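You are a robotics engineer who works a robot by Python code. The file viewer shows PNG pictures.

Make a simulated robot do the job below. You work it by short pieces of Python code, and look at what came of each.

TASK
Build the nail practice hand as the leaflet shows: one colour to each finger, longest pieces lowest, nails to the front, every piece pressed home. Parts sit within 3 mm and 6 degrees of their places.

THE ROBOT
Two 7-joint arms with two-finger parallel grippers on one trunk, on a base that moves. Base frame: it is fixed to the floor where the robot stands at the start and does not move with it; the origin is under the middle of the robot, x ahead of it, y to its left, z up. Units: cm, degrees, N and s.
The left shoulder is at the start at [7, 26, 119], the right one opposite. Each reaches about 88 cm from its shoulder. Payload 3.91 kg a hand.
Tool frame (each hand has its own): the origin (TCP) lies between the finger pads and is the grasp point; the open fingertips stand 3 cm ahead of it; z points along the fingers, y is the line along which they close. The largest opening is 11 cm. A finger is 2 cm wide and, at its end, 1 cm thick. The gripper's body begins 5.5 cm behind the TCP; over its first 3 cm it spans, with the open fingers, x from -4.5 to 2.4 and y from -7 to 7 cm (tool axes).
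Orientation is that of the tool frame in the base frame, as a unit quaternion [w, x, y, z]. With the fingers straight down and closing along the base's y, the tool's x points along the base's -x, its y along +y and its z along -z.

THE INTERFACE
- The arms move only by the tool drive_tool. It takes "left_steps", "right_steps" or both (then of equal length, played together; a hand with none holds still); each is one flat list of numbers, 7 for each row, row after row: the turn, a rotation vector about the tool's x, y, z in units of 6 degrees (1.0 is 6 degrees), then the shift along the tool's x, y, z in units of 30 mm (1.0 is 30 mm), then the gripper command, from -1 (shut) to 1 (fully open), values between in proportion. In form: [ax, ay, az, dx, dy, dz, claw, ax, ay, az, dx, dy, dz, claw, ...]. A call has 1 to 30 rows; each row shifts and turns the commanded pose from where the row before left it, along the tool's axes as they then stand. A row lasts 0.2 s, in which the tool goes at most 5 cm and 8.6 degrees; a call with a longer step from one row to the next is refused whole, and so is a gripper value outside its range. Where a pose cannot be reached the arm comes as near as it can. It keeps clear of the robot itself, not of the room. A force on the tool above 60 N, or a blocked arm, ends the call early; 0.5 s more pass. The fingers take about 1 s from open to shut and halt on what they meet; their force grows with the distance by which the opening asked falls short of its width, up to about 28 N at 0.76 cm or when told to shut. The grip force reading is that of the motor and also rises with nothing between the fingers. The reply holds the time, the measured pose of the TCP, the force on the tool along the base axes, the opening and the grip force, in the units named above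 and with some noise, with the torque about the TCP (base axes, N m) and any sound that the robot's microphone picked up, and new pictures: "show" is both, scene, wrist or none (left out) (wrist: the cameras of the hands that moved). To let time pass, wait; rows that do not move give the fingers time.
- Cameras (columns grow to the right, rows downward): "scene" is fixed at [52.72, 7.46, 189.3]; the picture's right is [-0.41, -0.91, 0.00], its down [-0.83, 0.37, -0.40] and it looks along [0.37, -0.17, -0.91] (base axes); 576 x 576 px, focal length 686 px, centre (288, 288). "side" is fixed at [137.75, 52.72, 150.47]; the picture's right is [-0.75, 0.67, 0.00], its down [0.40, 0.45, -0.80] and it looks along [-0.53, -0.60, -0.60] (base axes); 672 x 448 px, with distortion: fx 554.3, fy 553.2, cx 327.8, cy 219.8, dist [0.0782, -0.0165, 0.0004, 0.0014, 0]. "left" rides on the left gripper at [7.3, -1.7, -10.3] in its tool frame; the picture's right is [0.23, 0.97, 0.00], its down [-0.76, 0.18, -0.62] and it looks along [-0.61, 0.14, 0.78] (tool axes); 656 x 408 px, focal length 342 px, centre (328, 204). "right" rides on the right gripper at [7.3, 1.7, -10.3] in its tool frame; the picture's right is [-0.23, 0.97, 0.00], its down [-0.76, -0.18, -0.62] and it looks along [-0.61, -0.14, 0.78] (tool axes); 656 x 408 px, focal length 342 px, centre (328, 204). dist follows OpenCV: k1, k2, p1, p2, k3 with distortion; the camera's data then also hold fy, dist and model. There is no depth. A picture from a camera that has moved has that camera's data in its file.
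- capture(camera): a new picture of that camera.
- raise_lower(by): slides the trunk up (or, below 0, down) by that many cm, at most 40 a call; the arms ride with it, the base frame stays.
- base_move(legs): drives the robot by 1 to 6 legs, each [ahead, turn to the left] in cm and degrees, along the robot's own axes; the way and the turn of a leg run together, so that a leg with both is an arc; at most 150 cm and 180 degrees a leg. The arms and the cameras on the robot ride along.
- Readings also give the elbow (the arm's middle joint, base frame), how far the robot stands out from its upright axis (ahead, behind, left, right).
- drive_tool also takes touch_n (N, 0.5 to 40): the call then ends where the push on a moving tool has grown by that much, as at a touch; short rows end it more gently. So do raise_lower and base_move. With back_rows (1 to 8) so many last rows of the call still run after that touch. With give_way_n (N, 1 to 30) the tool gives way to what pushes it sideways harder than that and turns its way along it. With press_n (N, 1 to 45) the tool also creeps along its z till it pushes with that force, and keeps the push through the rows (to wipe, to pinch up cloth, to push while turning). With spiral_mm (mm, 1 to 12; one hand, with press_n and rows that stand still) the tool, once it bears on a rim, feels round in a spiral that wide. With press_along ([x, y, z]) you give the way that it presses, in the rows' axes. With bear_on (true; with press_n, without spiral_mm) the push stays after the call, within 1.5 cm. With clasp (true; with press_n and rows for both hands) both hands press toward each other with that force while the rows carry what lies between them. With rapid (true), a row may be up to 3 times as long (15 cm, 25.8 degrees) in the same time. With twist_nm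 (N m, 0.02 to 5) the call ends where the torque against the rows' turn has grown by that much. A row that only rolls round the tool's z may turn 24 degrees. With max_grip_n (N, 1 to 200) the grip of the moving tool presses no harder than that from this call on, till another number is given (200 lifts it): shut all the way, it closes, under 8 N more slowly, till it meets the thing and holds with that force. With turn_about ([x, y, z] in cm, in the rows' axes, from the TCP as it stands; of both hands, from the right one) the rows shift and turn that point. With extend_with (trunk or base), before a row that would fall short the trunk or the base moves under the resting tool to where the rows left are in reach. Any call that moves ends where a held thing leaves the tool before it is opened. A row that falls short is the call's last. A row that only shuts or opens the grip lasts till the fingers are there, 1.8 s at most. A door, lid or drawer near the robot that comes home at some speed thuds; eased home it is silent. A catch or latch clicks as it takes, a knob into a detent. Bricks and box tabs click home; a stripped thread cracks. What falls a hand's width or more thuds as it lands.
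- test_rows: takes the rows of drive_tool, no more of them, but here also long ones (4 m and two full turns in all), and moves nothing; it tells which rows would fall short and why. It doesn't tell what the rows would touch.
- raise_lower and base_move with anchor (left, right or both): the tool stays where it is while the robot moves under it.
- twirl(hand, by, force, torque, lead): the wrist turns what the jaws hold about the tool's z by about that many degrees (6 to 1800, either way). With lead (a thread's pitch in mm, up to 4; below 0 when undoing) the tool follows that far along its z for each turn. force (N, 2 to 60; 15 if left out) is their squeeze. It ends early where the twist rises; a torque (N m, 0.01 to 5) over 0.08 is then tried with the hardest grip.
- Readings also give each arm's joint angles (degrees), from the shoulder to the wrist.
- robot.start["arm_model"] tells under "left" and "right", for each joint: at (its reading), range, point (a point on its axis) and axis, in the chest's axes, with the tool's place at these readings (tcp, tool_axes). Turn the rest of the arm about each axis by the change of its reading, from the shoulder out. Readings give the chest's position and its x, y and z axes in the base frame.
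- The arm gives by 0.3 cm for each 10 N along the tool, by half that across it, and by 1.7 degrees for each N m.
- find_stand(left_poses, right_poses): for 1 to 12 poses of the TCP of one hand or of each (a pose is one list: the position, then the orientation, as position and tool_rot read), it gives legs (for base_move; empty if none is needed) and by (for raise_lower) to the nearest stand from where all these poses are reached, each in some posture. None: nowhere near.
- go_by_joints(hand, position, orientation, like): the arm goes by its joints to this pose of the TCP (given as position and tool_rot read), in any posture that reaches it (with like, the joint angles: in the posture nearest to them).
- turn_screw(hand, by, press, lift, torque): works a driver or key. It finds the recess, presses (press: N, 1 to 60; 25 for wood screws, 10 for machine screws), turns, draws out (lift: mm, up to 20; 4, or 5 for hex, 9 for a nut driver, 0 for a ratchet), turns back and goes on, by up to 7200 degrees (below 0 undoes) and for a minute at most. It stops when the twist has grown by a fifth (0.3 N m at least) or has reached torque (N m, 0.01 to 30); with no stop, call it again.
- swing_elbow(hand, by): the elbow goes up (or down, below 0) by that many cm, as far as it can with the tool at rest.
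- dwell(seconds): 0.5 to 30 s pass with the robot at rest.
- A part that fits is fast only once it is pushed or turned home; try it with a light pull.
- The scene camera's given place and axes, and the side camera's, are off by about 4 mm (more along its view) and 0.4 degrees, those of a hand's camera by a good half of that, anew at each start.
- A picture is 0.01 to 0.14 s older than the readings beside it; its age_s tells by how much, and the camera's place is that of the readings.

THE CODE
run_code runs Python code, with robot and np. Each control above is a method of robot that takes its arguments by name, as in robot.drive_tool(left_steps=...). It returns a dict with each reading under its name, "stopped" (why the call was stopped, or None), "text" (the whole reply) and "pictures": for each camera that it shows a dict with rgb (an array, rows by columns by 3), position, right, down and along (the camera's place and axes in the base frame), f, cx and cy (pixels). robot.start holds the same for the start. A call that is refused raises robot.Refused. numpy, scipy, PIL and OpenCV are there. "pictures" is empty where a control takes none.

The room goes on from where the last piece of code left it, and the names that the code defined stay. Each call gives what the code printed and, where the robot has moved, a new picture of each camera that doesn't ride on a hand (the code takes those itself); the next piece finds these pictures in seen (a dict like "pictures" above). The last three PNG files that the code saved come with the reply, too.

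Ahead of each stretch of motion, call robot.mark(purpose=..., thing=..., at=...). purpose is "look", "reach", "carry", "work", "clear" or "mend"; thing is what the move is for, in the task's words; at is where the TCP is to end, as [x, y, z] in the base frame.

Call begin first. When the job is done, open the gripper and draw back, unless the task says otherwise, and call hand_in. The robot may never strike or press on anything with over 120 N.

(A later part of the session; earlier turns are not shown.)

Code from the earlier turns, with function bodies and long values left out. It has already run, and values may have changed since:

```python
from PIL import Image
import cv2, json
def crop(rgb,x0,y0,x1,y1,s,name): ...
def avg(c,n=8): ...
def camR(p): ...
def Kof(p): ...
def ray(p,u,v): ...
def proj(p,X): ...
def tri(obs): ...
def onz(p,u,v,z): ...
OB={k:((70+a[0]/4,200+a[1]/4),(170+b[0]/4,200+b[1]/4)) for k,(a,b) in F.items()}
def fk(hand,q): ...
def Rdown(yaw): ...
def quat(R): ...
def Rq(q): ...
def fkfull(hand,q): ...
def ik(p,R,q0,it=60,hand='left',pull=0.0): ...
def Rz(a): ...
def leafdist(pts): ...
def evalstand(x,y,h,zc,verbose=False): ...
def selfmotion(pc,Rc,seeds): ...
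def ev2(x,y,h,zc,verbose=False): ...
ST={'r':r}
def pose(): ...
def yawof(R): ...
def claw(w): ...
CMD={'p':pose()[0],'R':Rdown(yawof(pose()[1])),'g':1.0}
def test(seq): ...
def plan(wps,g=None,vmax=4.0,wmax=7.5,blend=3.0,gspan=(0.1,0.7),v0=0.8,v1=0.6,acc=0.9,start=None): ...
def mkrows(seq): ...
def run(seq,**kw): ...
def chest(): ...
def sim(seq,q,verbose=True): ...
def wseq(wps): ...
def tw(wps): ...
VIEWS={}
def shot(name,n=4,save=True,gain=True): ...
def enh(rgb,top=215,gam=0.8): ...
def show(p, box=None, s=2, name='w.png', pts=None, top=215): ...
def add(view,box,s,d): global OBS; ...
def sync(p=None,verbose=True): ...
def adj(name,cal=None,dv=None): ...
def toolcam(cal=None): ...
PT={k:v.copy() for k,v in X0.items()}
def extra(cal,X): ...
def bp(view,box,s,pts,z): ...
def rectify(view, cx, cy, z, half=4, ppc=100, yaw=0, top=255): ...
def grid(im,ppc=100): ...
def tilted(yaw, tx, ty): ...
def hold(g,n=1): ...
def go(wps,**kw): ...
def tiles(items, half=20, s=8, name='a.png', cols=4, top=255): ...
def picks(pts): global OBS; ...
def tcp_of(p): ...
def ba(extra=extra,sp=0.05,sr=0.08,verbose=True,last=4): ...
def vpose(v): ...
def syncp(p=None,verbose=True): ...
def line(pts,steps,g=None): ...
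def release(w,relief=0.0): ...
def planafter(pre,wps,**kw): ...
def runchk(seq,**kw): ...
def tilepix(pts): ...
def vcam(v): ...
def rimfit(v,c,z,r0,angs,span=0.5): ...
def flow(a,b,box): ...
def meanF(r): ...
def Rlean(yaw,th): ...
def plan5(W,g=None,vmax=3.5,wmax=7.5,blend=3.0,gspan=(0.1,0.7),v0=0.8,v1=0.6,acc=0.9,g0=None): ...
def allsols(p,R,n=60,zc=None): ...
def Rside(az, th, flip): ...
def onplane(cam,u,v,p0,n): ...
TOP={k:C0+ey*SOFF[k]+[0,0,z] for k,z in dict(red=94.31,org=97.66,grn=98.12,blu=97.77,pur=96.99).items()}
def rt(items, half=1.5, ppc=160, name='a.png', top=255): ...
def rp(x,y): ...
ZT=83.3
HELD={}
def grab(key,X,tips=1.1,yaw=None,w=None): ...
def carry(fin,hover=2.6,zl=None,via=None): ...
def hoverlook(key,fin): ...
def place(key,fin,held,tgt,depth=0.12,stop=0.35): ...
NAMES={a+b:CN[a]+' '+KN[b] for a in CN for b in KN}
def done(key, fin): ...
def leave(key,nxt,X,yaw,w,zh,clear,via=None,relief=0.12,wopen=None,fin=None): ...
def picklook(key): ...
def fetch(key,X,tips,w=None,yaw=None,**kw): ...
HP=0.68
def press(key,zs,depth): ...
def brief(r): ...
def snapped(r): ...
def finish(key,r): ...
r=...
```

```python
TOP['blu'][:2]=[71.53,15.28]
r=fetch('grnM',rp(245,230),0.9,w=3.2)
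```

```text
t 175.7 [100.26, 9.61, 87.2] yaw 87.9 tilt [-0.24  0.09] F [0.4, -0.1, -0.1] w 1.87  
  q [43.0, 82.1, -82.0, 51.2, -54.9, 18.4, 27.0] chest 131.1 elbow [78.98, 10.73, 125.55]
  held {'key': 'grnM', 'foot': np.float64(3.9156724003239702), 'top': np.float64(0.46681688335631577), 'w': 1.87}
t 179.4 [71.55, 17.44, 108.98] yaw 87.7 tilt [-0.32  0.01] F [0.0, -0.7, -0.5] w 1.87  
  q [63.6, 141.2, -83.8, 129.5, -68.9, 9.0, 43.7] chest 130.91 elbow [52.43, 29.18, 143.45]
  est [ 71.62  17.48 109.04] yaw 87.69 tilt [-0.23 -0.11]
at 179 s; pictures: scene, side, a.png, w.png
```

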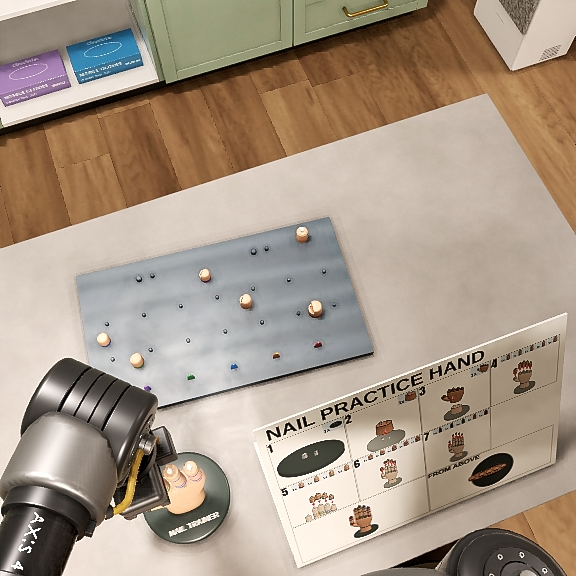

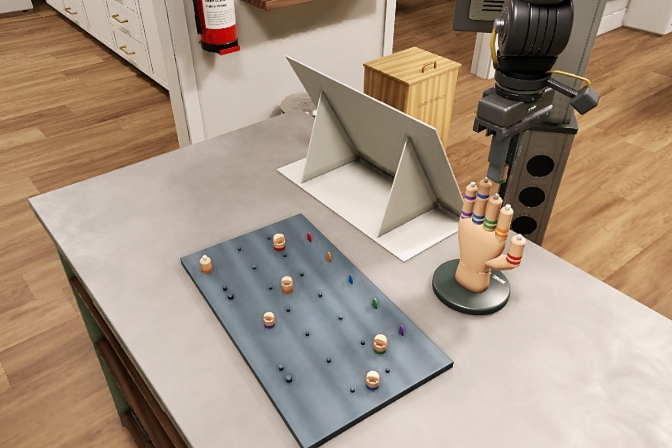

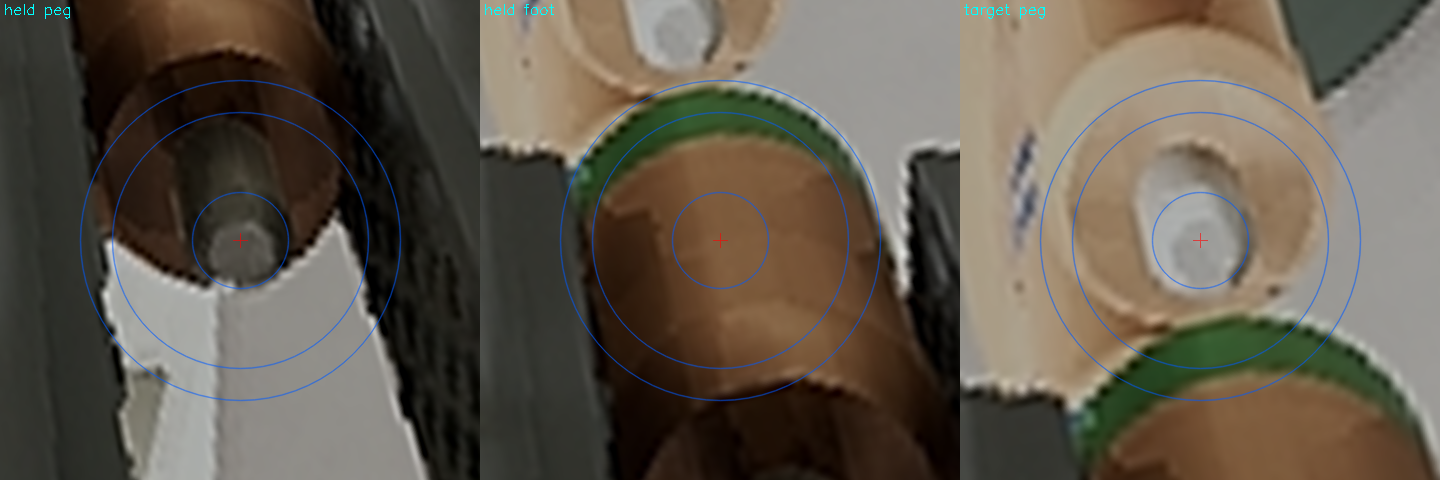

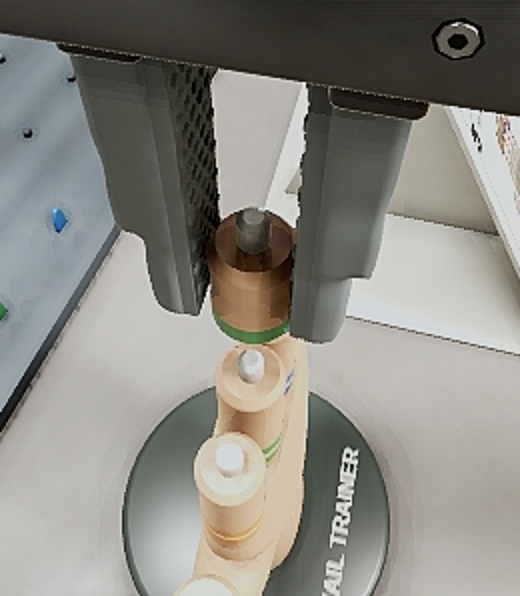

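```python
r=place('grnM','grn',rp(238,236),rp(1197,243),depth=0.06)
if finish('grnM',r):
    r=leave('grnM','orgM',PT['orgM'],441,3.4,90.4,clear=105.7,relief=r['left_mean force'][2]*0.025,via=(87,13,106,446))
    if r: picklook('orgM')
```

```text
goal [71.65 17.59] seat 105.65
t 181.6 [71.73, 17.6, 105.89] yaw 87.9 tilt [-0.24  0.09] F [0.3, -0.5, 0.3] w 1.87  
t 182.6 [71.62, 17.61, 105.78] yaw 87.9 tilt [0.   0.16] F [0.1, 2.1, 7.2] w 1.87  ['heard: snap']
['left_mean force: [0.67, 1.63, 6.98]', 'heard: snap']
  new top grn [ 71.64  17.63 105.38] seen axis [ 71.62  17.61 105.38]
t 183.5 [71.68, 17.57, 105.65] yaw 87.9 tilt [0.09 0.24] F [-0.4, -0.4, 0.3] w 3.1  
t 187.8 [104.08, -17.06, 90.44] yaw 81.4 tilt [-0.09 -0.07] F [0.0, -0.5, -1.3] w 3.27  
  q [74.5, 52.2, -99.4, 29.5, -70.6, 13.8, 26.7] chest 131.02 elbow [82.48, -9.91, 123.41]
  est [104.11 -17.12  90.46] yaw 81.18 tilt [-0.12 -0.08]
at 188 s; pictures: scene, side, a.png, w.png
```

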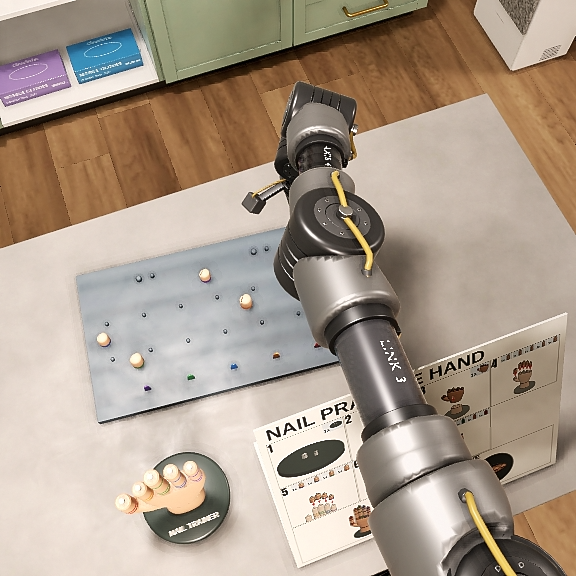

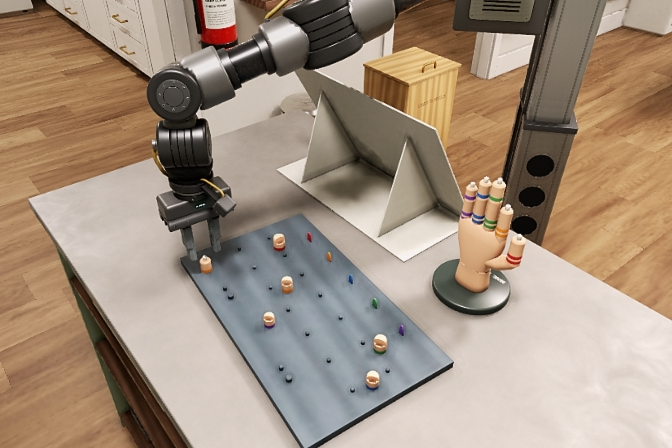

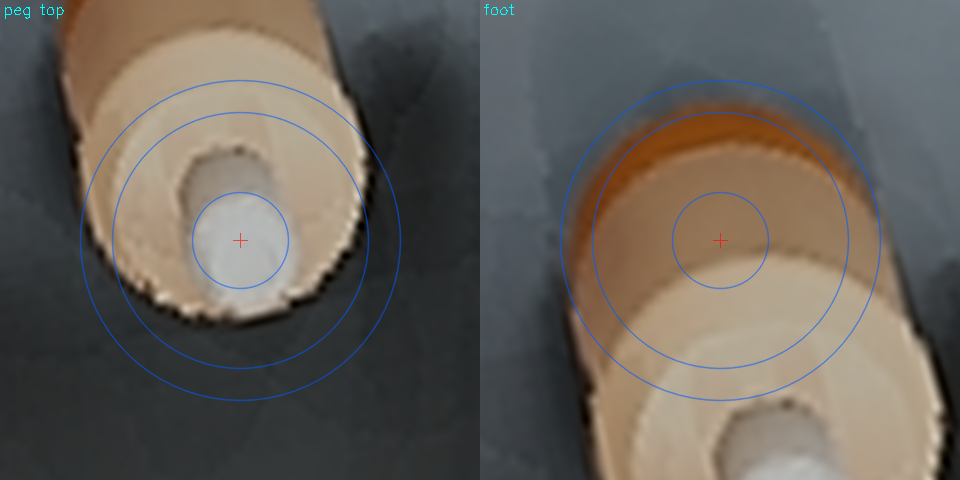

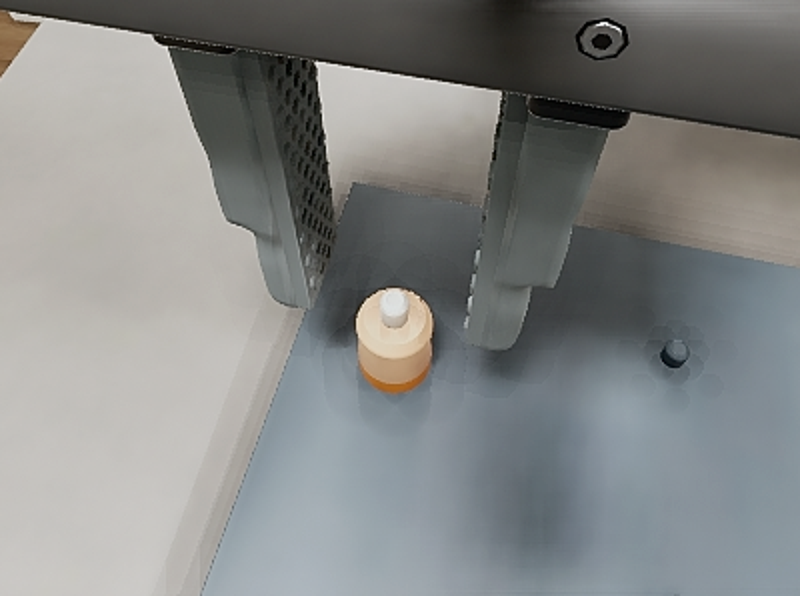

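```python
r=fetch('orgM',rp(244,259),0.9,w=3.1,via=(84,20.8,108.8,447))
```

```text
t 189.5 [104.46, -17.17, 86.97] yaw 80.9 tilt [-0.25 -0.06] F [-0.5, 0.2, 1.3] w 1.82  
  q [71.1, 45.0, -111.7, 17.8, -64.0, 28.1, 27.6] chest 130.96 elbow [80.99, -13.71, 120.56]
  held {'key': 'orgM', 'foot': np.float64(3.8386725315606753), 'top': np.float64(0.6591510610431754), 'w': 1.82}
t 194.0 [71.64, 19.87, 108.04] yaw 88.1 tilt [-0.16  0.  ] F [0.2, 0.2, -0.7] w 1.82  
  q [62.9, 142.1, -88.5, 125.4, -65.2, 8.4, 38.3] chest 131.23 elbow [51.97, 28.92, 143.8]
  est [ 71.77  19.89 108.11] yaw 87.87 tilt [-0.2  -0.11]
at 194 s; pictures: scene, side, a.png, w.png
```

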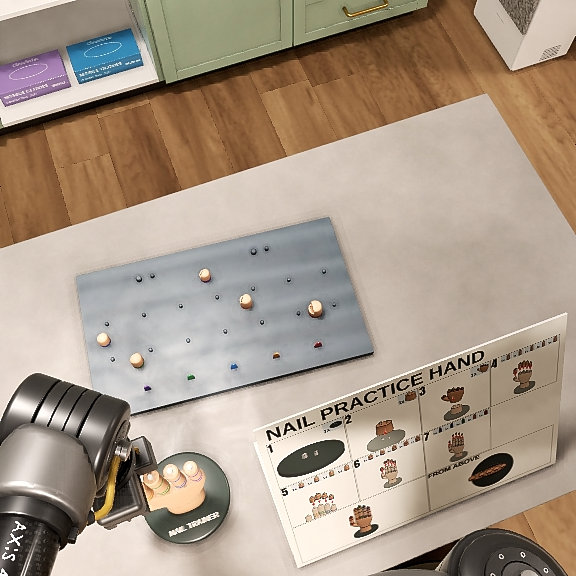

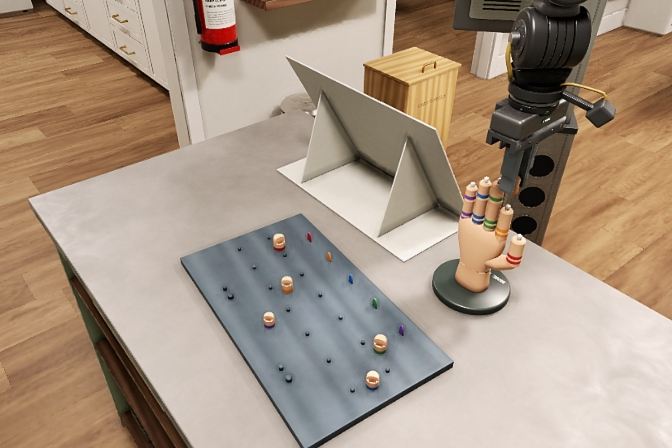

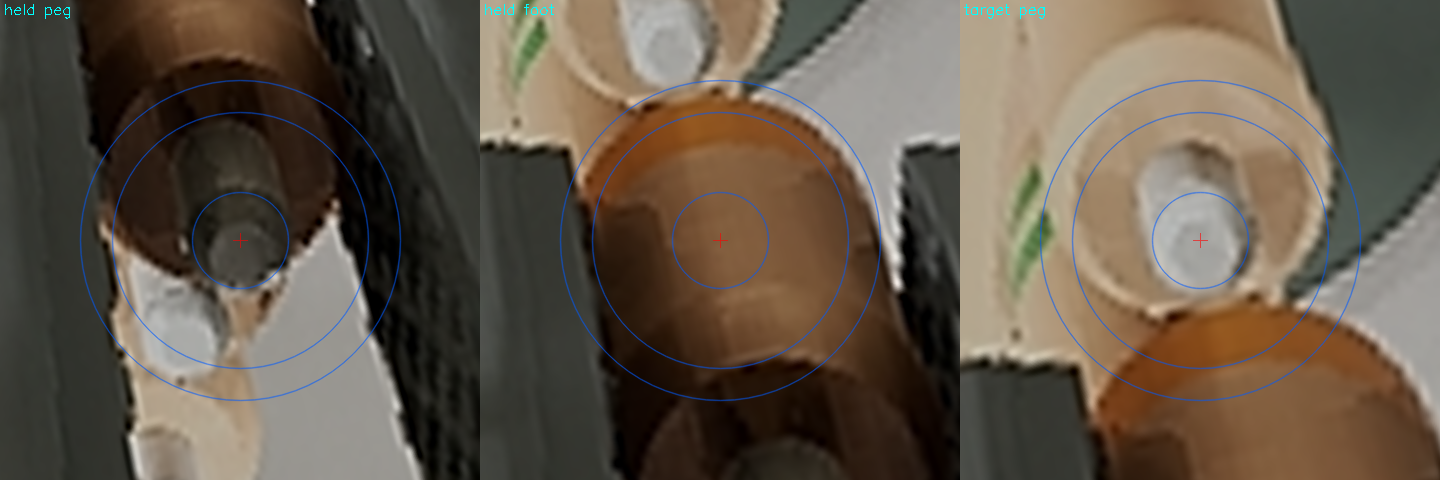

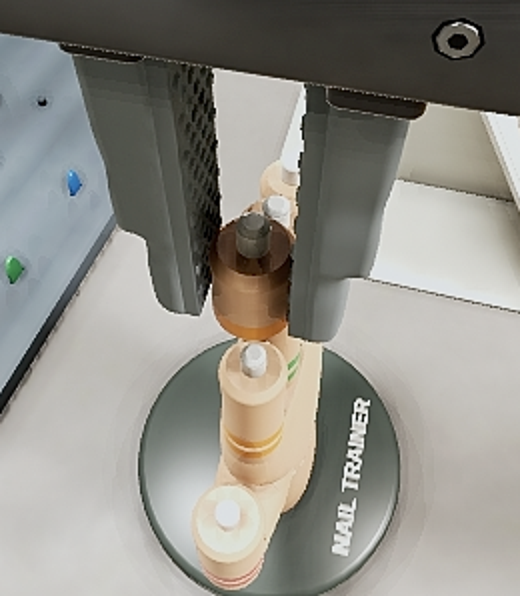

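```python
h_org,t_org=rp(238,243),rp(1198,242)
for k in ['purT','orgT','redT','grnT','bluT','redN','orgN','bluN','grnN','purN']:
    a,b=OB[k];PT[k]=tri([(adj('scene'),*a),(adj('side'),*b)])[0];print(k,PT[k])
def wt(items,half=1.4,ppc=110,name='a.png',cols=5,yaw=0):
    T=[];B=[]
    for v,X,lab in items:
        im=rectify(vcam(v),X[0],X[1],X[2],half=half,ppc=ppc,yaw=yaw,top=255).copy();n=im.shape[0];c=n//2
        cv2.drawMarker(im,(c,c),(255,0,0),cv2.MARKER_CROSS,11,1)
        cv2.putText(im,lab+' '+v,(3,14),cv2.FONT_HERSHEY_SIMPLEX,0.5,(0,255,255),1);T.append(im);B.append((v,np.array(X,float),yaw))
    rows=-(-len(T)//cols);M=np.zeros((rows*n,cols*n,3),np.uint8)
    for i,t in enumerate(T): M[i//cols*n:i//cols*n+n,i%cols*n:i%cols*n+n]=t
    Image.fromarray(M).save(name);ST['wt']=(B,n,ppc,cols)
def wp_(x,y):
    B,n,ppc,cols=ST['wt'];v,X,yaw=B[int(y//n)*cols+int(x//n)]
    up=np.array([np.cos(np.radians(yaw)),np.sin(np.radians(yaw)),0]);rt_=np.array([up[1],-up[0],0])
    return v,X+rt_*((x%n)-n/2)/ppc-up*((y%n)-n/2)/ppc
def wray(x,y):
    v,X=wp_(x,y);c=vcam(v);return (c,*proj(c,X)[0])
it=[]
for k,vs in dict(redT=['w1','w2','p1','p2'],orgT=['w1','w2','w3'],grnT=['w2','w3','pL1'],bluT=['pL1','grnL_a'],purT=['pL1','bluL_a','grnM_a']).items():
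    it+=[(v,np.r_[PT[k][:2],84.8],k) for v in vs]
wt(it,half=1.5,ppc=100)
```

```text
purT [103.68   0.85  85.47]
orgT [96.5  -3.61 85.53]
redT [ 90.66 -13.37  85.94]
grnT [94.13 16.1  85.69]
bluT [99.58 19.84 85.44]
redN [ 85.02 -11.33  84.27]
orgN [86.08 -4.45 84.27]
bluN [87.17  2.41 84.16]
grnN [88.28  9.31 84.22]
purN [89.4  16.2  84.24]
at 194 s; pictures: a.png
```

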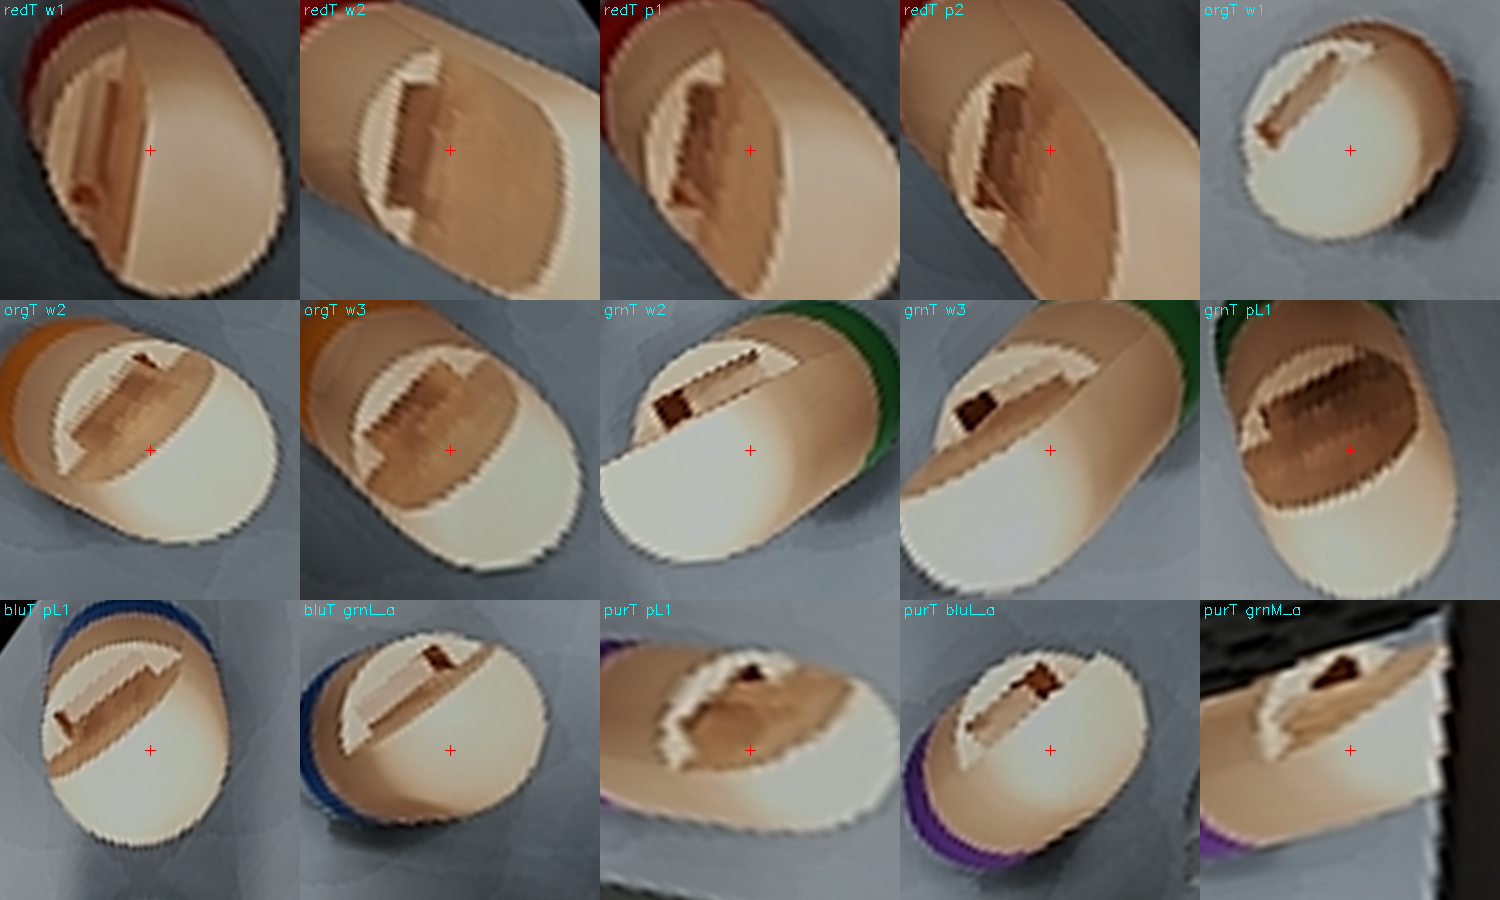

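```python
FRONT=dict(redT=81.7,orgT=45.5,grnT=26.6,bluT=36.0,purT=40.0)
def vt(items,half=(1.3,1.6),ppc=100,name='a.png',cols=5):
    # rectify on a vertical plane through X with horizontal normal at bearing b; up = z, right = to the right seen from the normal's side
    T=[];B=[]
    for v,X,b,lab in items:
        c=vcam(v) if v not in('scene','side') else adj(v)
        nx,ny=int(2*half[0]*ppc),int(2*half[1]*ppc)
        a=(np.arange(nx)+0.5)/ppc-half[0];e=half[1]-(np.arange(ny)+0.5)/ppc;A,E=np.meshgrid(a,e)
        rt_=np.array([-np.sin(np.radians(b)),np.cos(np.radians(b)),0])
        Pp=np.array(X)+A[...,None]*rt_+E[...,None]*np.array([0,0,1.])
        uv=proj(c,Pp.reshape(-1,3)).reshape(ny,nx,2).astype(np.float32)-0.5
        im=enh(cv2.remap(c['rgb'],uv[...,0],uv[...,1],cv2.INTER_CUBIC),255,0.9).copy()
        cv2.drawMarker(im,(nx//2,ny//2),(0,255,255),cv2.MARKER_CROSS,11,1)
        cv2.putText(im,lab+' '+v,(3,14),cv2.FONT_HERSHEY_SIMPLEX,0.5,(0,255,255),1);T.append(im);B.append((v,np.array(X,float),rt_))
    rows=-(-len(T)//cols);M=np.zeros((rows*ny,cols*nx,3),np.uint8)
    for i,t in enumerate(T): M[i//cols*ny:i//cols*ny+ny,i%cols*nx:i%cols*nx+nx]=t
    Image.fromarray(M).save(name);ST['vt']=(B,nx,ny,ppc,cols)
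def dirv(b): return np.array([np.cos(np.radians(b)),np.sin(np.radians(b)),0])
it=[(v,np.r_[PT[k][:2],84.3],-9.2,k) for k,v in [('redN','w2'),('redN','w3'),('orgN','w1'),('bluN','w2'),('bluN','w3'),('grnN','w5'),('grnN','p5'),('purN','w3'),('purN','w2'),('purN','p5')]]
it+=[(v,np.r_[PT[k][:2],84.8]+dirv(FRONT[k])*a,FRONT[k],k) for k,v,a in [('redT','w2',0.25),('redT','w4',0.25),('orgT','w4',0.35),('grnT','pL1',0.35),('purT','pL1',0.33)]]
vt(it)
```

```text
at 194 s; pictures: a.png
```

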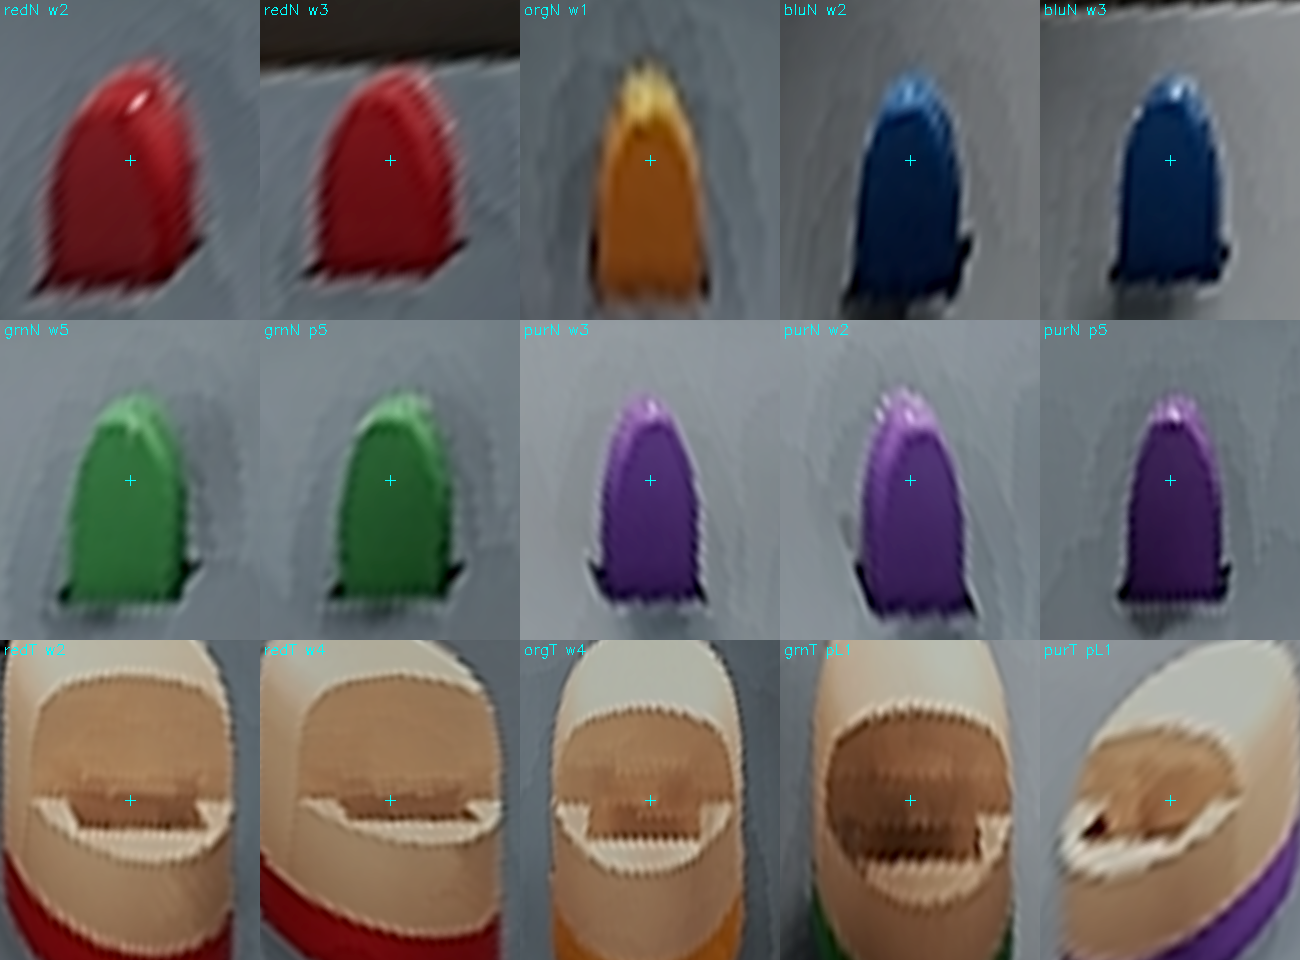

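```python
ZL=84.8
def tiplook(key):
    v=key+'_a';X=PT[key]
    rt([(v,np.r_[X[:2],ZL],'ledge'),(v,np.r_[X[:2],ZT],'foot')],half=1.5,ppc=200);show(VIEWS[v],(128,110,528,408),2,'w.png')
r=place('orgM','org',h_org,t_org,depth=0.04)
if finish('orgM',r):
    r=leave('orgM','redT',PT['redT'],270+FRONT['redT'],3.7,90.2,clear=105.7,relief=r['left_mean force'][2]*0.025,via=(86,14,106,425))
    if r: tiplook('redT')
```

```text
goal [71.75 19.89] seat 104.71
t 196.2 [71.87, 19.9, 104.96] yaw 88.1 tilt [-0.16  0.  ] F [0.2, -0.2, 0.1] w 1.82  
t 197.2 [71.57, 19.94, 104.84] yaw 87.9 tilt [0.09 0.24] F [1.6, 1.6, 6.5] w 1.82  ['heard: snap']
['left_mean force: [1.36, 2.47, 7.05]', 'heard: snap']
  new top org [ 71.74  19.88 104.25] seen axis [ 71.62  19.9  104.25]
t 197.9 [71.51, 20.09, 104.7] yaw 87.9 tilt [0.25 0.24] F [-0.6, -0.5, 0.0] w 3.01  
t 202.2 [90.61, -13.33, 89.79] yaw -8.1 tilt [-0.11  0.01] F [-0.2, 0.5, -1.2] w 3.7  
  q [51.6, 75.5, -70.0, 89.1, -72.5, -8.6, -32.6] chest 130.87 elbow [80.4, 6.28, 124.01]
  est [ 90.62 -13.37  89.94] yaw -8.23 tilt [-0.09  0.13]
at 202 s; pictures: scene, side, a.png, w.png
```

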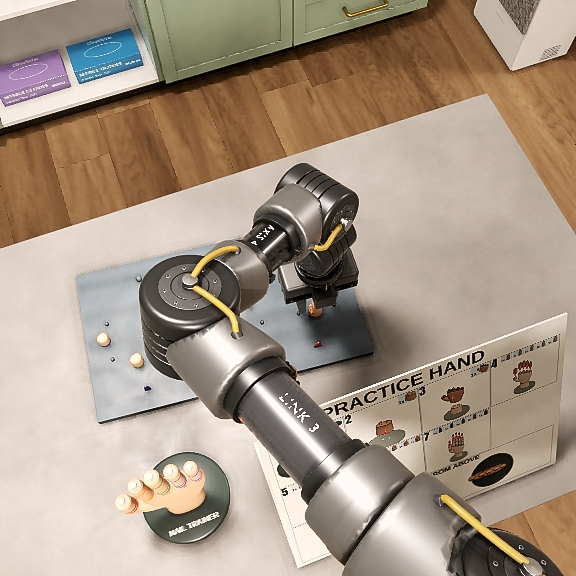

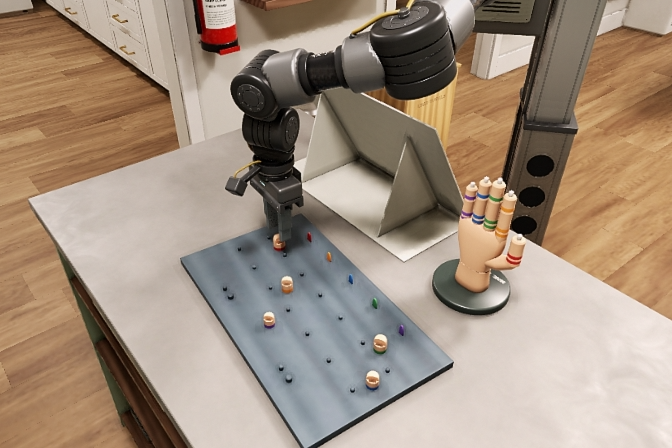

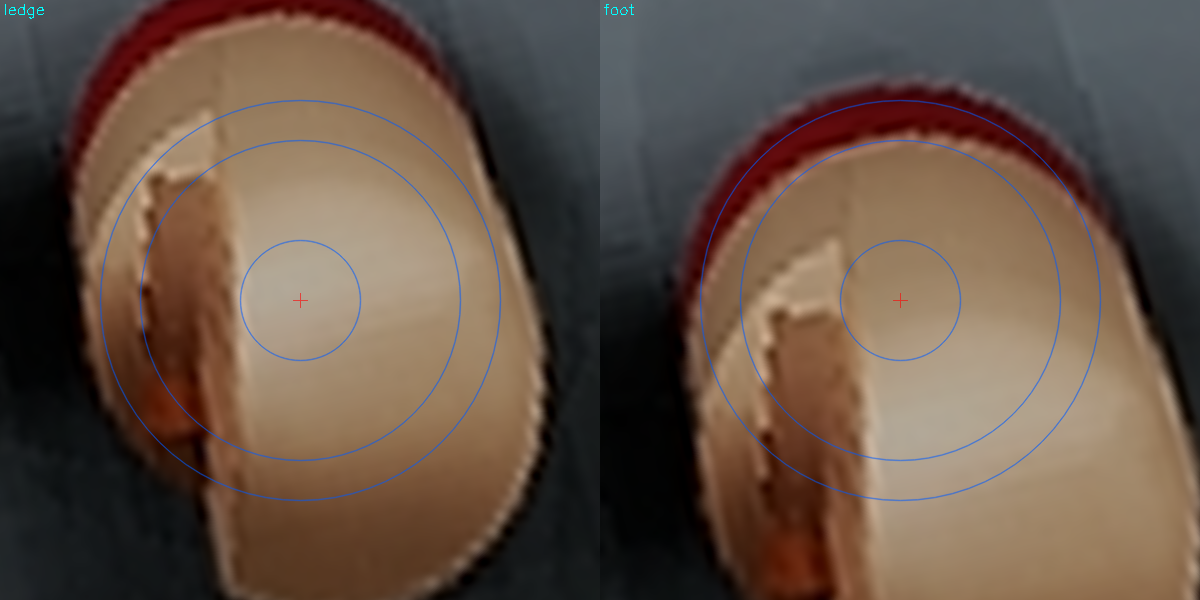

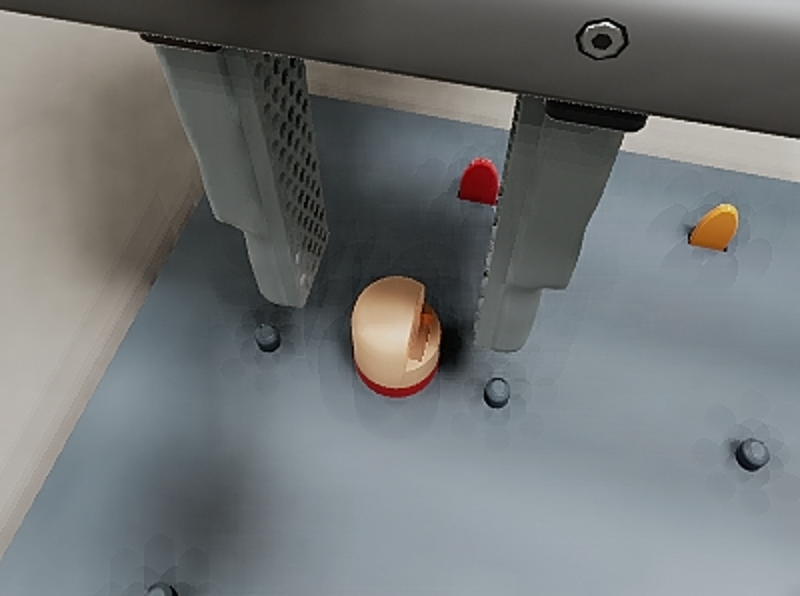

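```python
def hoverlookT(key,fin):
    p=shot(key+'_h',save=False);syncp(p);t,R=tcp_of(p);v=key+'_h'
    rt([(v,t+R@[0,0,HELD['top']],'held ledge'),(v,t+R@[0,0,HELD['foot']],'held foot'),(v,TOP[fin],'target peg')])
    show(p,(200,110,460,408),2,'w.png')
def fetchT(key,X,tips,w=None,yaw=None,**kw):
    X=np.r_[X[:2],ZL]
    robot.mark(purpose='reach',thing=NAMES[key],at=[float(X[0]),float(X[1]),ZT+3+tips])
    r=grab(key,X,tips=tips,w=w,yaw=yaw)
    if not r or r['left_gripper_width']<1.0: print('no grip');return None
    fin=key[:3];T=TOP[fin]
    robot.mark(purpose='carry',thing=NAMES[key]+' onto its finger',at=[float(T[0]),float(T[1]),float(T[2]-HP+HELD['foot'])])
    r=carry(fin,**kw)
    if r: hoverlookT(key,fin)
    return r
r=fetchT('redT',rp(900,300),0.78,w=3.4,yaw=350.5,via=(86,23.5,104.5,432),zl=92)
```

```text
t 203.7 [90.66, -13.41, 87.13] yaw -9.3 tilt [-0.11  0.01] F [-1.1, 0.3, 0.0] w 2.11  
  q [49.0, 73.5, -71.1, 85.6, -68.5, -9.0, -36.0] chest 130.87 elbow [80.44, 5.43, 122.55]
  held {'key': 'redT', 'foot': np.float64(3.7961834394458407), 'top': np.float64(2.2961834394458407), 'w': 2.11}
t 208.0 [71.79, 23.07, 104.08] yaw 87.9 tilt [-0.08 -0.08] F [-0.1, -0.7, -0.6] w 2.11  
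  q [60.3, 140.5, -99.8, 119.4, -53.9, 6.3, 31.5] chest 131.05 elbow [52.98, 28.92, 144.09]
  est [ 71.78  22.96 104.15] yaw 87.63 tilt [-0.19 -0.1 ]
at 208 s; pictures: scene, side, a.png, w.png
```

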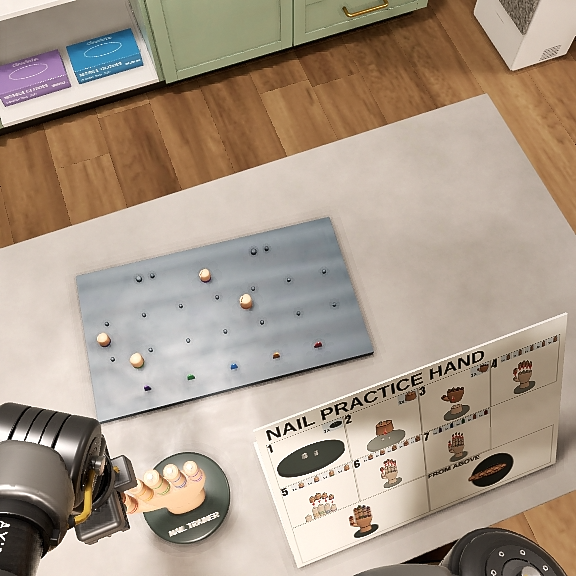

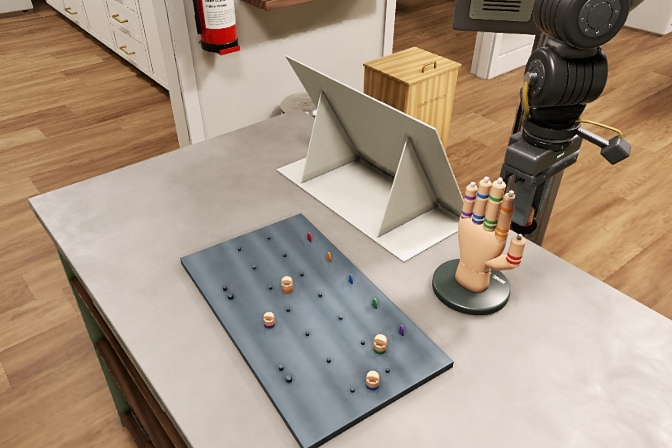

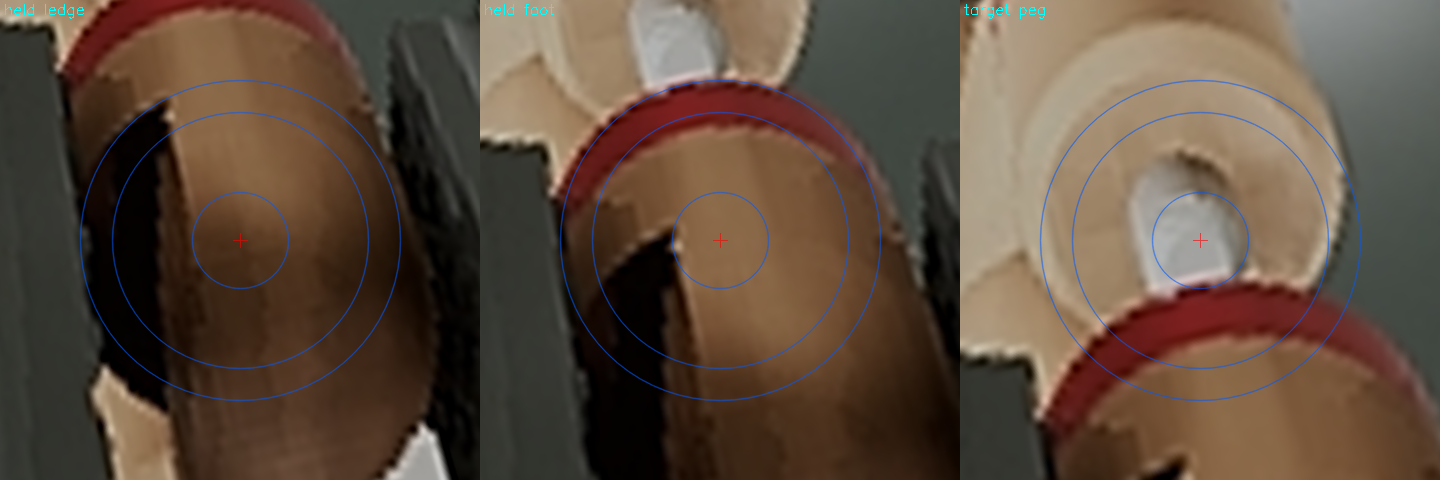

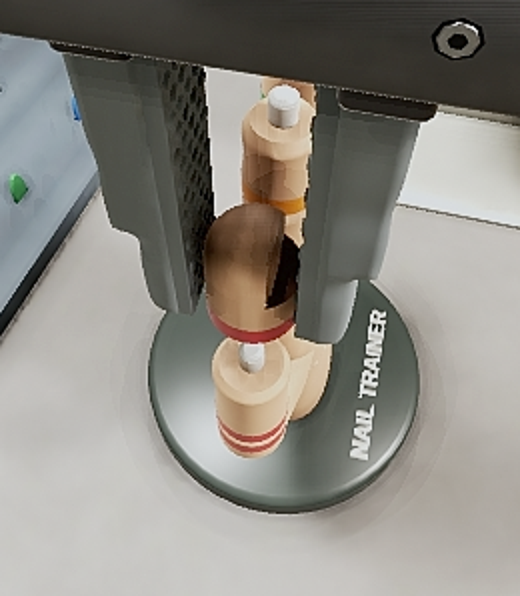

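```python
r=place('redT','red',rp(240,255),rp(1195,246),depth=0.04)
if finish('redT',r):
    r=leave('redT','purT',PT['purT'],270+FRONT['purT'],3.3,89.8,clear=100.5,relief=r['left_mean force'][2]*0.025,via=(85,23,103,430))
    if r: tiplook('purT')
```

```text
goal [71.86 23.  ] seat 100.79
t 210.3 [71.89, 23.04, 101.57] yaw 87.7 tilt [-0.08 -0.08] F [-0.6, 0.9, -0.7] w 2.11 STOP stopped in row 9 (left hand): the force on the tool changed  
NOT DONE
at 210 s; pictures: scene, side
```

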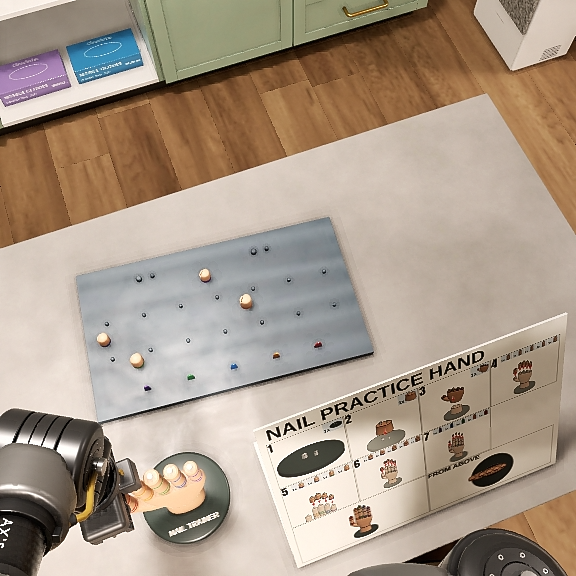

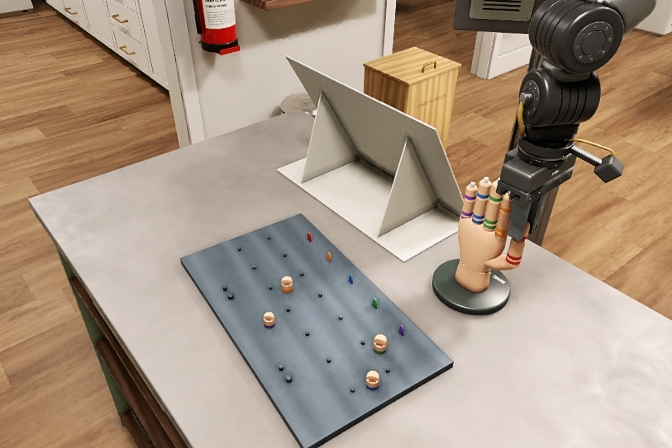

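```python
p=shot('redT_c',save=False);t,R=tcp_of(p);print(t,tcp_of(VIEWS['redT_h'])[0])
Z=TOP['red']-[0,0,0.95];B_=np.r_[TOP['red'][:2],93.75]
rt([('redT_h',Z,'h rim'),('redT_c',Z,'c rim'),('redT_h',B_,'h band'),('redT_c',B_,'c band')],half=1.3,ppc=140)
rt0=ST['rt']
rt([('redT_c',t+R@[0,0,HELD['top']],'held ledge'),('redT_c',t+R@[0,0,HELD['foot']],'held foot'),('redL_s',tcp_of(VIEWS['redL_s'])[0]+tcp_of(VIEWS['redL_s'])[1]@[-0.08,0,4.43],'redL seated band')],name='b.png',half=1.3,ppc=140)
```

```text
[ 71.93  23.   101.59] [ 71.78  22.96 104.15]
at 210 s; pictures: a.png, b.png
```

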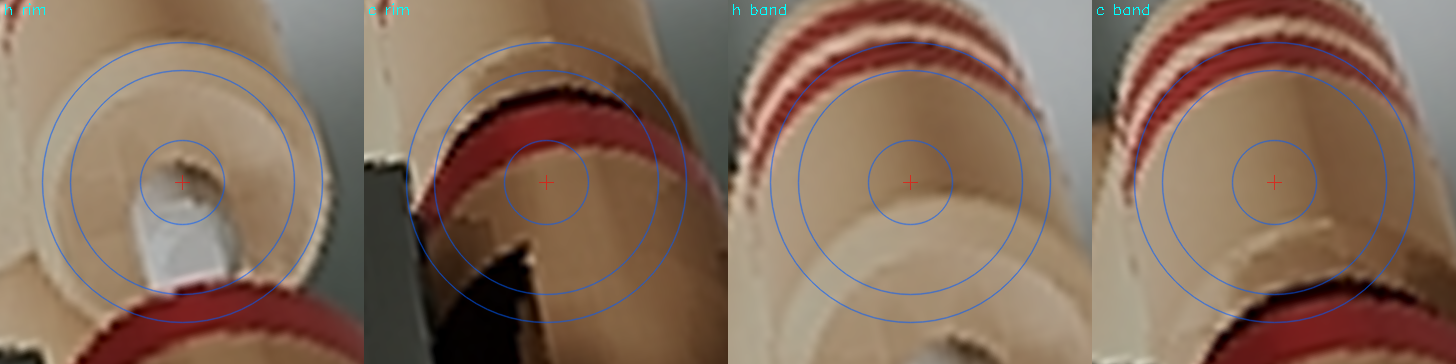

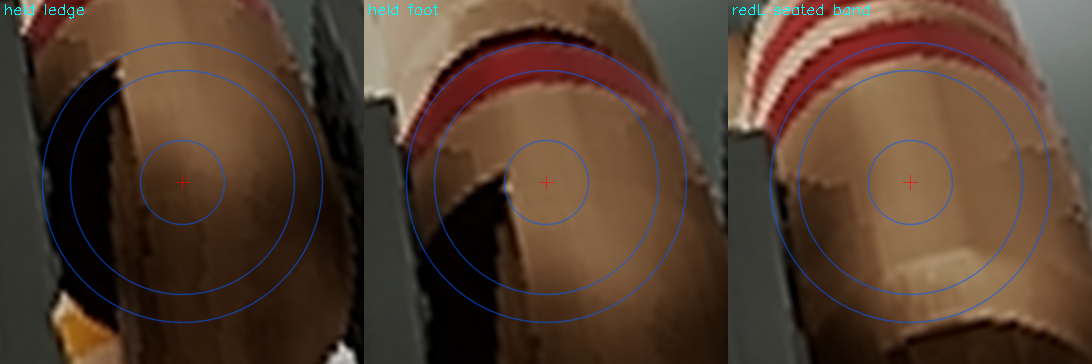

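```python
def retry(key,d,zs,zc):
    CMD['p']=np.array([CMD['p'][0],CMD['p'][1],zc]);x,y,z=CMD['p']
    robot.mark(purpose='carry',thing=NAMES[key]+' onto its peg',at=[float(x+d[0]),float(y+d[1]),float(zs)])
    seq=line([(x+d[0],y+d[1],z+0.05),(x+d[0],y+d[1],zs+0.3)],[1,3]);seq+=[seq[-1]]
    r=run(seq,touch_n=3.5)
    if r['stopped'] or 'heard' in r['text']: return r
    return press(key,zs,0.05)
r=retry('redT',(-0.10,0.02),100.85,101.58)
if finish('redT',r):
    r=leave('redT','purT',PT['purT'],270+FRONT['purT'],3.3,89.8,clear=100.5,relief=r['left_mean force'][2]*0.025,via=(85,23,103,430))
    if r: tiplook('purT')
```

```text
t 211.6 [71.9, 23.06, 101.66] yaw 87.9 tilt [-0.08 -0.08] F [0.4, -0.5, -0.3] w 2.11 STOP stopped in row 4 (left hand): the force on the tool changed  
NOT DONE
at 212 s; pictures: scene, side
```

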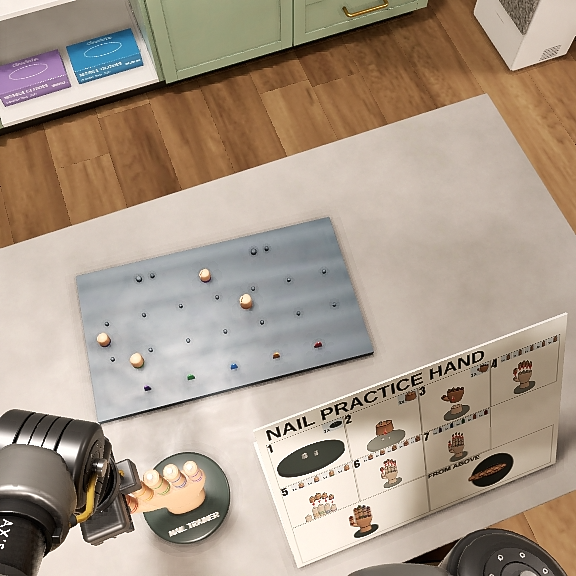

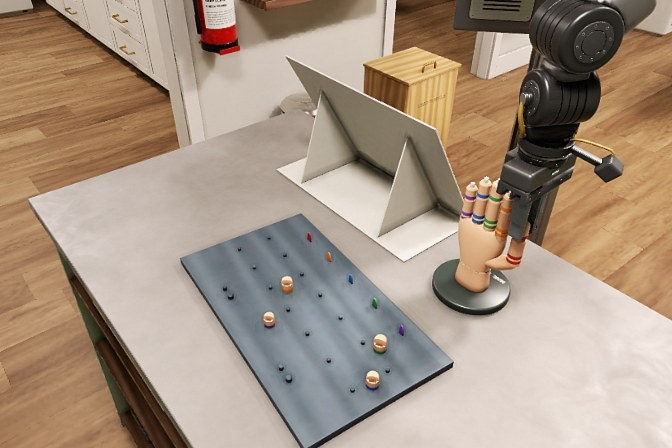

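```python
p=shot('redT_d',save=False);t,R=tcp_of(p);print(t)
for n,b in dict(text=(235,25,290,130),thumbband=(315,60,345,100)).items(): print(n,flow(VIEWS['redT_c']['rgb'],p['rgb'],b))
im=np.hstack([enh(np.rot90(VIEWS[v]['rgb'],2),200)[130:350,270:390] for v in ['redT_c','redT_d','redL_s']]);crop(im,0,0,360,220,4,'a.png')
D4=avg('side',6);crop(D4['rgb'],470,170,550,280,8,'b.png')
```

```text
[ 71.92  23.03 101.61]
text (array([0.76, 0.25], dtype=float32), 0.993)
thumbband (array([0.06, 0.06], dtype=float32), 0.998)
at 212 s; pictures: a.png, b.png
```

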